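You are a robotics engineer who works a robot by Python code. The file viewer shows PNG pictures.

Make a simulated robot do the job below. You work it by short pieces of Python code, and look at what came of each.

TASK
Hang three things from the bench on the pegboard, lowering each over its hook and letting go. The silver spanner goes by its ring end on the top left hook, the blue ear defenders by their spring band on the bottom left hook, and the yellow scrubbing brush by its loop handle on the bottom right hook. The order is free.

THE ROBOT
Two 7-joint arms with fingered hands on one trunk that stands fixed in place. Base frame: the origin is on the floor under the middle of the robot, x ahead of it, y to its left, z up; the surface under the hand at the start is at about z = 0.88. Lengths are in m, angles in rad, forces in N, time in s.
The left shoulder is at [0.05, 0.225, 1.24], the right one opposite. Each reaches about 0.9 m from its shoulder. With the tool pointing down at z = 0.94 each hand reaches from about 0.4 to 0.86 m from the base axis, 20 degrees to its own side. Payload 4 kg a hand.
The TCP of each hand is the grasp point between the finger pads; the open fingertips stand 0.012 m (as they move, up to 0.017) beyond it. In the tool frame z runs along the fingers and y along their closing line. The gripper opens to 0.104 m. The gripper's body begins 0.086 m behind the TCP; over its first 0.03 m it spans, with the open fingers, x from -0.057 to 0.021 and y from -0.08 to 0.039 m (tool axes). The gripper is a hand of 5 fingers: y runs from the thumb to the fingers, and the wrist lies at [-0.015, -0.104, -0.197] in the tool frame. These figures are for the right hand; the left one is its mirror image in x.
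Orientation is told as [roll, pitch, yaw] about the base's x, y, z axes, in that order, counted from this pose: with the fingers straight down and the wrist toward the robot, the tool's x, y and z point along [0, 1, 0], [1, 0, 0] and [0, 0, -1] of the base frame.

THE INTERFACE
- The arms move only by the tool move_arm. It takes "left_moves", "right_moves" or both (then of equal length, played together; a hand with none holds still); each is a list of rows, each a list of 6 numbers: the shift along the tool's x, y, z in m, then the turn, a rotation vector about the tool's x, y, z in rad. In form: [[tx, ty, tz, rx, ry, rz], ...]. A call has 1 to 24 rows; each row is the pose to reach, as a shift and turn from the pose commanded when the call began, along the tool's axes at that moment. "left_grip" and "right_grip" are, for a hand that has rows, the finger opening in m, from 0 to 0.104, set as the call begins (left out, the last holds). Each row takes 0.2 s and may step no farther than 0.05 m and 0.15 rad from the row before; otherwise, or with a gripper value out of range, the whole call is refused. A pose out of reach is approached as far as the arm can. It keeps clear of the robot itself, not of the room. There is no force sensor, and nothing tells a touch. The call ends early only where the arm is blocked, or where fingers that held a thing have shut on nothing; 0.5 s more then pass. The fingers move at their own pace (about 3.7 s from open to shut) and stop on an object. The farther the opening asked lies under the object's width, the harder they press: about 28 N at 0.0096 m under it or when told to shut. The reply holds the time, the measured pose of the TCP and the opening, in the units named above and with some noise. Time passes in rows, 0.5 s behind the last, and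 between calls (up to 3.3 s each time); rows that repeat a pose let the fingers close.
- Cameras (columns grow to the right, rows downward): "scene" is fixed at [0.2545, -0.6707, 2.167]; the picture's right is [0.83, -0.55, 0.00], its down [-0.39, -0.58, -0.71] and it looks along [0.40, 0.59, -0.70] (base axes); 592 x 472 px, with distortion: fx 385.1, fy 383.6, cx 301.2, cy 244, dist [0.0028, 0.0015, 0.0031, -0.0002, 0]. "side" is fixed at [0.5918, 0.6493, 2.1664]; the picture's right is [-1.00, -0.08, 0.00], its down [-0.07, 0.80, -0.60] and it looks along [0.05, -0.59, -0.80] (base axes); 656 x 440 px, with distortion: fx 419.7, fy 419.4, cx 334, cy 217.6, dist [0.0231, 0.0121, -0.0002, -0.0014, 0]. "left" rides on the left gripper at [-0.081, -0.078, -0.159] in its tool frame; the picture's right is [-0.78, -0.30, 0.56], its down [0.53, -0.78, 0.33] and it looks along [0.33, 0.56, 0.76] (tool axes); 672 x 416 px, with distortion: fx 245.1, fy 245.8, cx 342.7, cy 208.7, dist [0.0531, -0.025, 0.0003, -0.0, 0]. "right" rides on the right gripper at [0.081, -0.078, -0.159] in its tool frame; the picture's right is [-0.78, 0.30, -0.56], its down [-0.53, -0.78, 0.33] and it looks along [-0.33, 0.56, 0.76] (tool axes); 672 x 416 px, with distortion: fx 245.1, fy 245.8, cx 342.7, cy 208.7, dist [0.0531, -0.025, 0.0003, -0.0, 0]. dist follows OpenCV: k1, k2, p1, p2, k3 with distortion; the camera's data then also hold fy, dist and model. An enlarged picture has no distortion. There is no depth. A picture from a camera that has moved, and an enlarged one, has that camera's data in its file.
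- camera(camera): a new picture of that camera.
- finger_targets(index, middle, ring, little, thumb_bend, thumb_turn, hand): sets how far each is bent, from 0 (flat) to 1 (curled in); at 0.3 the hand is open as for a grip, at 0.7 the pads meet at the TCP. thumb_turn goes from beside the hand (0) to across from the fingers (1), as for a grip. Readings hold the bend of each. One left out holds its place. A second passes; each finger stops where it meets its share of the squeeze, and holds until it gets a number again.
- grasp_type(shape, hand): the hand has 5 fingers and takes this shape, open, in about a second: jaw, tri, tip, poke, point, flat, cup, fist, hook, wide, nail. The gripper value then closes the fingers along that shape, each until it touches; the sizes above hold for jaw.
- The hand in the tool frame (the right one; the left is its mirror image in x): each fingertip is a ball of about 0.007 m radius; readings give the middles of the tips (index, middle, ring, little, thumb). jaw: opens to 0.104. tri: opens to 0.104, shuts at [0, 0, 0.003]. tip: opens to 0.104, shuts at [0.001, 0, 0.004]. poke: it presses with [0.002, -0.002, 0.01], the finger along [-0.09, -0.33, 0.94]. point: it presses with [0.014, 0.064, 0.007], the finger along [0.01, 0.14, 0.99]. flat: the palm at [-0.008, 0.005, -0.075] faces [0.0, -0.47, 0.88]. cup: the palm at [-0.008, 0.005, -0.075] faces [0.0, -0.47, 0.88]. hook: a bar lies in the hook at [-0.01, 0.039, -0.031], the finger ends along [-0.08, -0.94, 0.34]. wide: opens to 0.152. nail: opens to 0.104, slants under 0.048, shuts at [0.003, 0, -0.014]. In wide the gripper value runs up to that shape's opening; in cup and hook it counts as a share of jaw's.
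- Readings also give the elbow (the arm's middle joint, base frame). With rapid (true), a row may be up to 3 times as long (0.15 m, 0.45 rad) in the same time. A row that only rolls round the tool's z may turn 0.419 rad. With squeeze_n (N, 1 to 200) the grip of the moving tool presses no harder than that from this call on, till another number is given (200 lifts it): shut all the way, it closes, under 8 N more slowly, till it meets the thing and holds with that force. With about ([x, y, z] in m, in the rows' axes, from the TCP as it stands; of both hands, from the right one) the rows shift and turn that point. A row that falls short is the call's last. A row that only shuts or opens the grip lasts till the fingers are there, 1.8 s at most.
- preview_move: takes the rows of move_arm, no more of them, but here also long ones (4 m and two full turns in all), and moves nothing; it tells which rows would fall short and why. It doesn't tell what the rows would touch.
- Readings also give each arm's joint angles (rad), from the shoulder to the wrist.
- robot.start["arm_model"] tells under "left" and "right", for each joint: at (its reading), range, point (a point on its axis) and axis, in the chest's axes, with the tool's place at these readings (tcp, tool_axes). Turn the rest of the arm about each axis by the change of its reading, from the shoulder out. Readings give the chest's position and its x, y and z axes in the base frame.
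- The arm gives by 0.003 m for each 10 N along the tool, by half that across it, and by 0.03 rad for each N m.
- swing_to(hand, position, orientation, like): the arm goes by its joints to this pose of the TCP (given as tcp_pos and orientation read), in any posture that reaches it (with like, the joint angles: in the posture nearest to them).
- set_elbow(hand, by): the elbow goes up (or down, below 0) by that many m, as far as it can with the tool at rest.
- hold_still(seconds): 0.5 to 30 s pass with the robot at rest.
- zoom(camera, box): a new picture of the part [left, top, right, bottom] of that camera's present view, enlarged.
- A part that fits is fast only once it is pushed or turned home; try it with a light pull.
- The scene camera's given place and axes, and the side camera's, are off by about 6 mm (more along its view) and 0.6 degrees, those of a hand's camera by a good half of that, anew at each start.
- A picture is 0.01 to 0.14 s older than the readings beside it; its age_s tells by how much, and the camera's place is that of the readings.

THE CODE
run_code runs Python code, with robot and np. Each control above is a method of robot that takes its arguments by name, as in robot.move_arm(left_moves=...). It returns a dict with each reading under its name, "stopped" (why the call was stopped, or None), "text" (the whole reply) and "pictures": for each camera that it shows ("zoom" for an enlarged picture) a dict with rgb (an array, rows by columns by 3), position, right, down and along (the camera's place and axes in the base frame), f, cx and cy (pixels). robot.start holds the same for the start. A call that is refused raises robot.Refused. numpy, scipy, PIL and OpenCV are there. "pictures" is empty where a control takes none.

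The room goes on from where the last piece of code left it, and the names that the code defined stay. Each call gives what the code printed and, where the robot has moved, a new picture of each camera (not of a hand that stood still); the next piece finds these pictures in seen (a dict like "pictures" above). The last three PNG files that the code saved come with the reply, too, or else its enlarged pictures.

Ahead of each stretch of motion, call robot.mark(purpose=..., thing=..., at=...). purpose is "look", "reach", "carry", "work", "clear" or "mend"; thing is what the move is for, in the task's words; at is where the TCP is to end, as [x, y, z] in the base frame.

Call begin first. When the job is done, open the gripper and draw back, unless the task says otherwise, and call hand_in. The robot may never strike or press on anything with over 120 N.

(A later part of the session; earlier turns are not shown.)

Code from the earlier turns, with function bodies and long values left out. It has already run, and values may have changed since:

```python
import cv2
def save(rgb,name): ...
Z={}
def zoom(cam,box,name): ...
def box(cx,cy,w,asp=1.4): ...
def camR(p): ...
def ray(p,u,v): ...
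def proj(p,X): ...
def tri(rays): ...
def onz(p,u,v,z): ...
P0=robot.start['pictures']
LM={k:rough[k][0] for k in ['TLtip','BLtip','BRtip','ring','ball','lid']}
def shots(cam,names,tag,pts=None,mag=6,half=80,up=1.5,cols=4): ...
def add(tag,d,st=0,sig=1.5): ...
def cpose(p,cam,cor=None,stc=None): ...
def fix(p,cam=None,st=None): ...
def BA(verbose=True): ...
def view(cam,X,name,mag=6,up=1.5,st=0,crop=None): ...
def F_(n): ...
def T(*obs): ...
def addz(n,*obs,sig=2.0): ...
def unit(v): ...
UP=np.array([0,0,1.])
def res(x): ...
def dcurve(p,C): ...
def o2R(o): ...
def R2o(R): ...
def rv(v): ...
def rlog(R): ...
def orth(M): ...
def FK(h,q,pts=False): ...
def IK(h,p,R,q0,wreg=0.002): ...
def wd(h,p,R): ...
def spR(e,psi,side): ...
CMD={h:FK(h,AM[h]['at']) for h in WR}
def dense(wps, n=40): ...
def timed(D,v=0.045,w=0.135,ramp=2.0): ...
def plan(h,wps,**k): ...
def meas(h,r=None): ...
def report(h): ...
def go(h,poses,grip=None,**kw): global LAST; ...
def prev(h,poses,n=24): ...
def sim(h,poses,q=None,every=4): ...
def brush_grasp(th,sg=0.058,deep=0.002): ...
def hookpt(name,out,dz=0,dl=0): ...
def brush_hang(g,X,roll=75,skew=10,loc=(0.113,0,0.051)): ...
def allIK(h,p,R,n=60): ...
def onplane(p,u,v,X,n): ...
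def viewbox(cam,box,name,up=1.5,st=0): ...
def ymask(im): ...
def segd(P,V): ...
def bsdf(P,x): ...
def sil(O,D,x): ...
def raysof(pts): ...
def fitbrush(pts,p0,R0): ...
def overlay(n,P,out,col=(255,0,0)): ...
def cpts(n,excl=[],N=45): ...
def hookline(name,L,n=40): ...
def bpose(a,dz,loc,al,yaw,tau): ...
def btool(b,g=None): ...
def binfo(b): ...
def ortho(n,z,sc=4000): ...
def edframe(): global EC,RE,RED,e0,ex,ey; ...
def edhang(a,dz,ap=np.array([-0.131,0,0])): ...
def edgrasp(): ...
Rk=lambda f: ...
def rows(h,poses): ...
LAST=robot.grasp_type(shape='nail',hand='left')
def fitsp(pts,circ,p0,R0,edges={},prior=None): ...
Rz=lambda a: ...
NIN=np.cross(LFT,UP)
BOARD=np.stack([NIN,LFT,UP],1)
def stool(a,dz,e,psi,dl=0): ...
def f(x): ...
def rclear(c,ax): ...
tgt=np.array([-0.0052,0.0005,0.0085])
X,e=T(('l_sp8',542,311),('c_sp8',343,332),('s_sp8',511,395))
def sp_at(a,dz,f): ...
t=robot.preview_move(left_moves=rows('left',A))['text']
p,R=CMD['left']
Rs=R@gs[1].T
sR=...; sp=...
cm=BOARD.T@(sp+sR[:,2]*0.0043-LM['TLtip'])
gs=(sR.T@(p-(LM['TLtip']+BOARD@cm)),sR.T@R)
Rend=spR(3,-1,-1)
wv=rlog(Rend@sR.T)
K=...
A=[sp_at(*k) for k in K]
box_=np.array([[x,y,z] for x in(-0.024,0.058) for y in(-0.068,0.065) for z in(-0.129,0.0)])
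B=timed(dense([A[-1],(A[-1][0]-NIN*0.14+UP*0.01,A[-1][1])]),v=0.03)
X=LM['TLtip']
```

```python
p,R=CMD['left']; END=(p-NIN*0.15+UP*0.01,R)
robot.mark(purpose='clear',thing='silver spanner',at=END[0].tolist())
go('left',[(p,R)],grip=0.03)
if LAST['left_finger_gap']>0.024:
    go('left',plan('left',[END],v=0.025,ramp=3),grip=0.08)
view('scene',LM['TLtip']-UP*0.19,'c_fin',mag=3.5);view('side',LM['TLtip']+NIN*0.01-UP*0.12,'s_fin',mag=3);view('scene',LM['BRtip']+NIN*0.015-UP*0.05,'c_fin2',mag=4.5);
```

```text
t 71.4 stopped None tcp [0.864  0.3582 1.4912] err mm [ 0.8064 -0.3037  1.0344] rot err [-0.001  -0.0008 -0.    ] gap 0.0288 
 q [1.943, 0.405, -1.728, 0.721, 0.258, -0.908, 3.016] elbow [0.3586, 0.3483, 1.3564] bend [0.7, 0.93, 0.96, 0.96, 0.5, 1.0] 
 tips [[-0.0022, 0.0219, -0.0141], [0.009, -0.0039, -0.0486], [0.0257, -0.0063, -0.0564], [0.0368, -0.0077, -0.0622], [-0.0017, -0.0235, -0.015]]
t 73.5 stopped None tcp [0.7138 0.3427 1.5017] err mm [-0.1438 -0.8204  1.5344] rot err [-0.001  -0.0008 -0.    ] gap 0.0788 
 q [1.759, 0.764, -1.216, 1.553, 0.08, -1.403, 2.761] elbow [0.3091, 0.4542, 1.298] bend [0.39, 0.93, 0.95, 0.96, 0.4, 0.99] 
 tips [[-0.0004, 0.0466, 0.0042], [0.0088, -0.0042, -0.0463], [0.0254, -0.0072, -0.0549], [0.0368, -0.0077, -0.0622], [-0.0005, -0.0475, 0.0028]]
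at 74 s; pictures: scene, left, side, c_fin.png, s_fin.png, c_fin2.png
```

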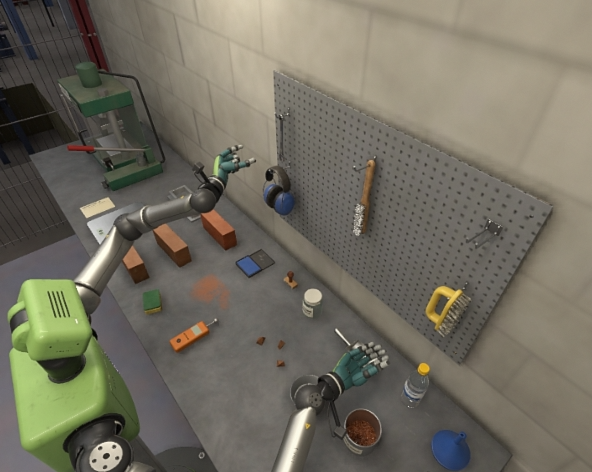

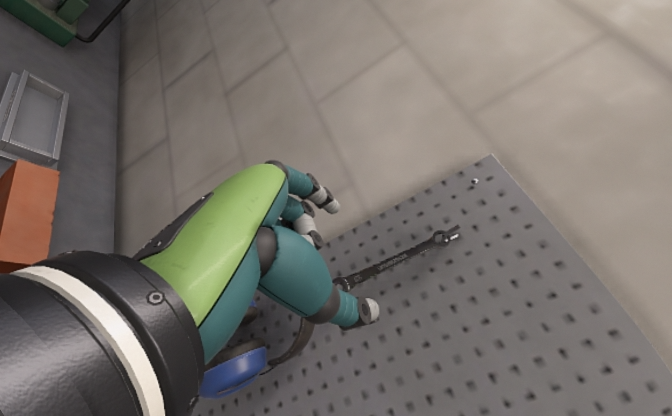

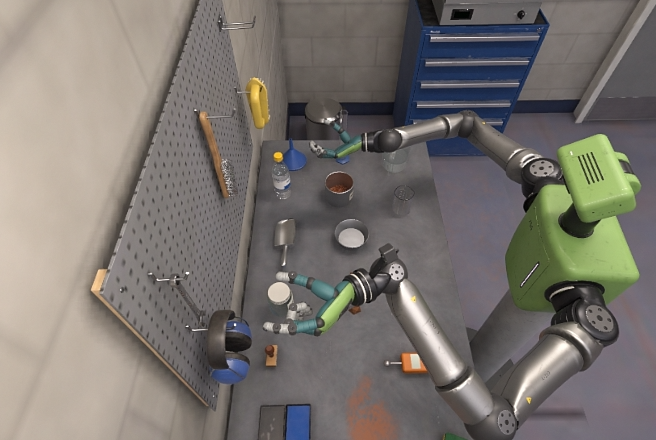

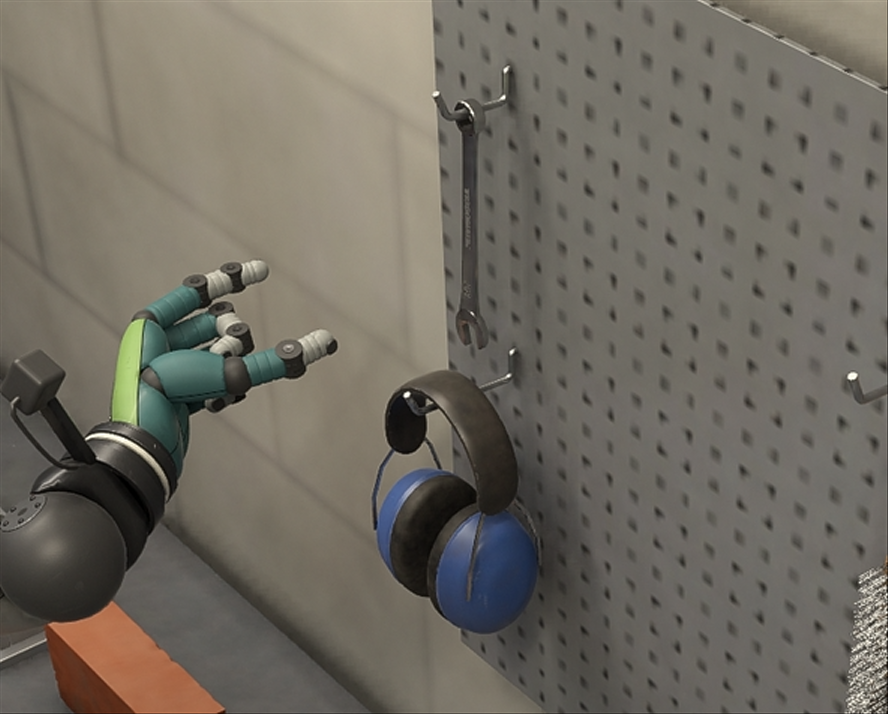

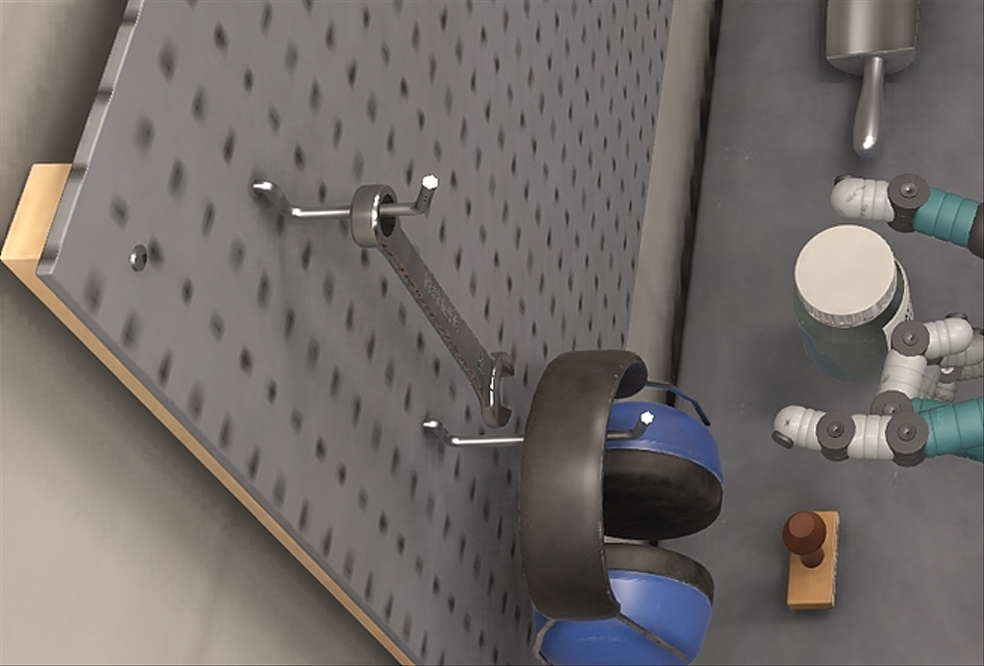

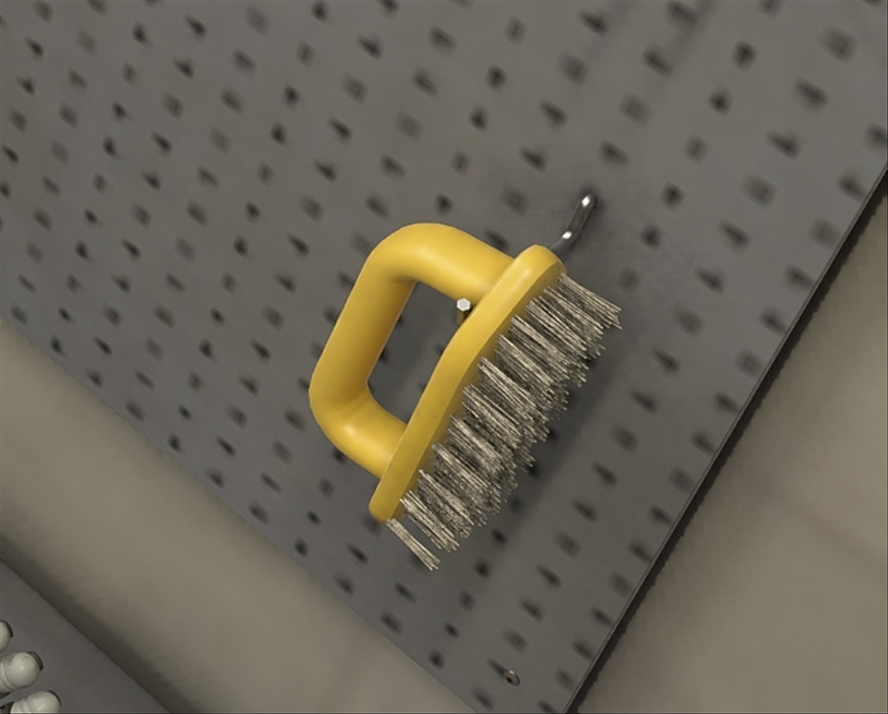

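```python
out=[]
for c in('scene','side'):
    a=P0[c]['rgb'].astype(float);b=robot.camera(camera=c)['pictures'][c]['rgb'].astype(float)
    d=np.clip(np.abs(cv2.GaussianBlur(a,(3,3),0)-cv2.GaussianBlur(b,(3,3),0))*3,0,255); out.append(d[:440])
save(np.hstack(out),'diff.png')
view('scene',LM['TLtip']-UP*0.19,'c_fin3',mag=3.5)
a=cv2.cvtColor(Z['c_fin']['rgb'],cv2.COLOR_RGB2GRAY).astype(np.float32);b=cv2.cvtColor(Z['c_fin3']['rgb'],cv2.COLOR_RGB2GRAY).astype(np.float32); print(np.abs(a-b)[280:360,440:500].mean())
```

```text
0.7185417
at 74 s; pictures: diff.png, c_fin3.png
```

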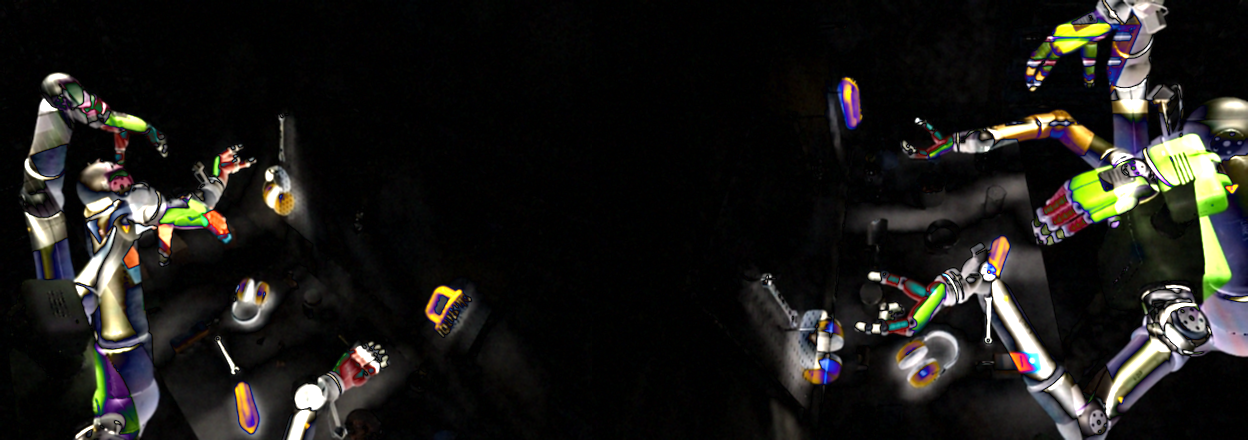

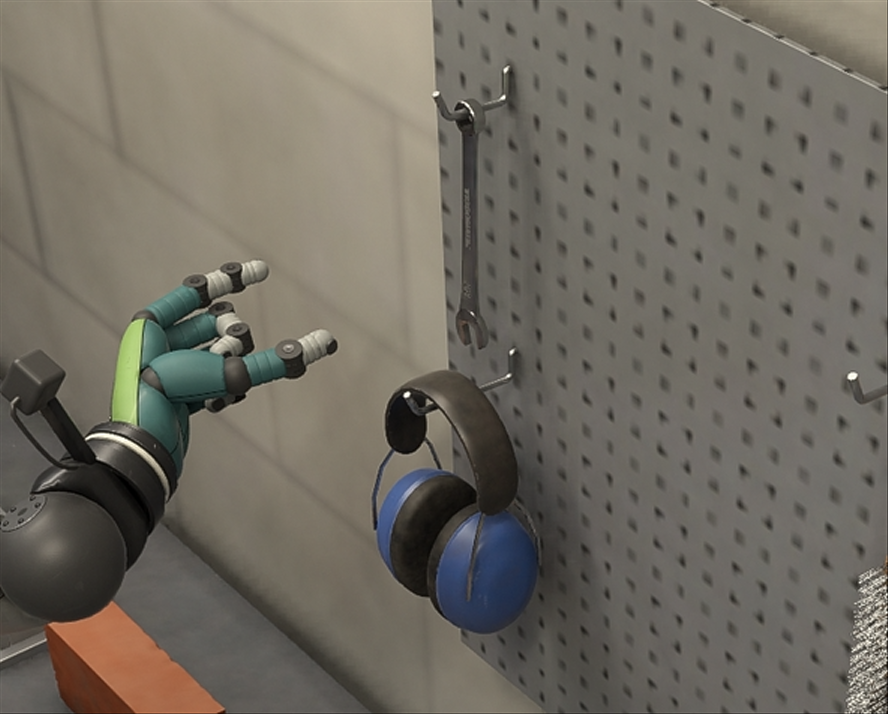

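Request:
hand_in()

```text
Handed in.
```

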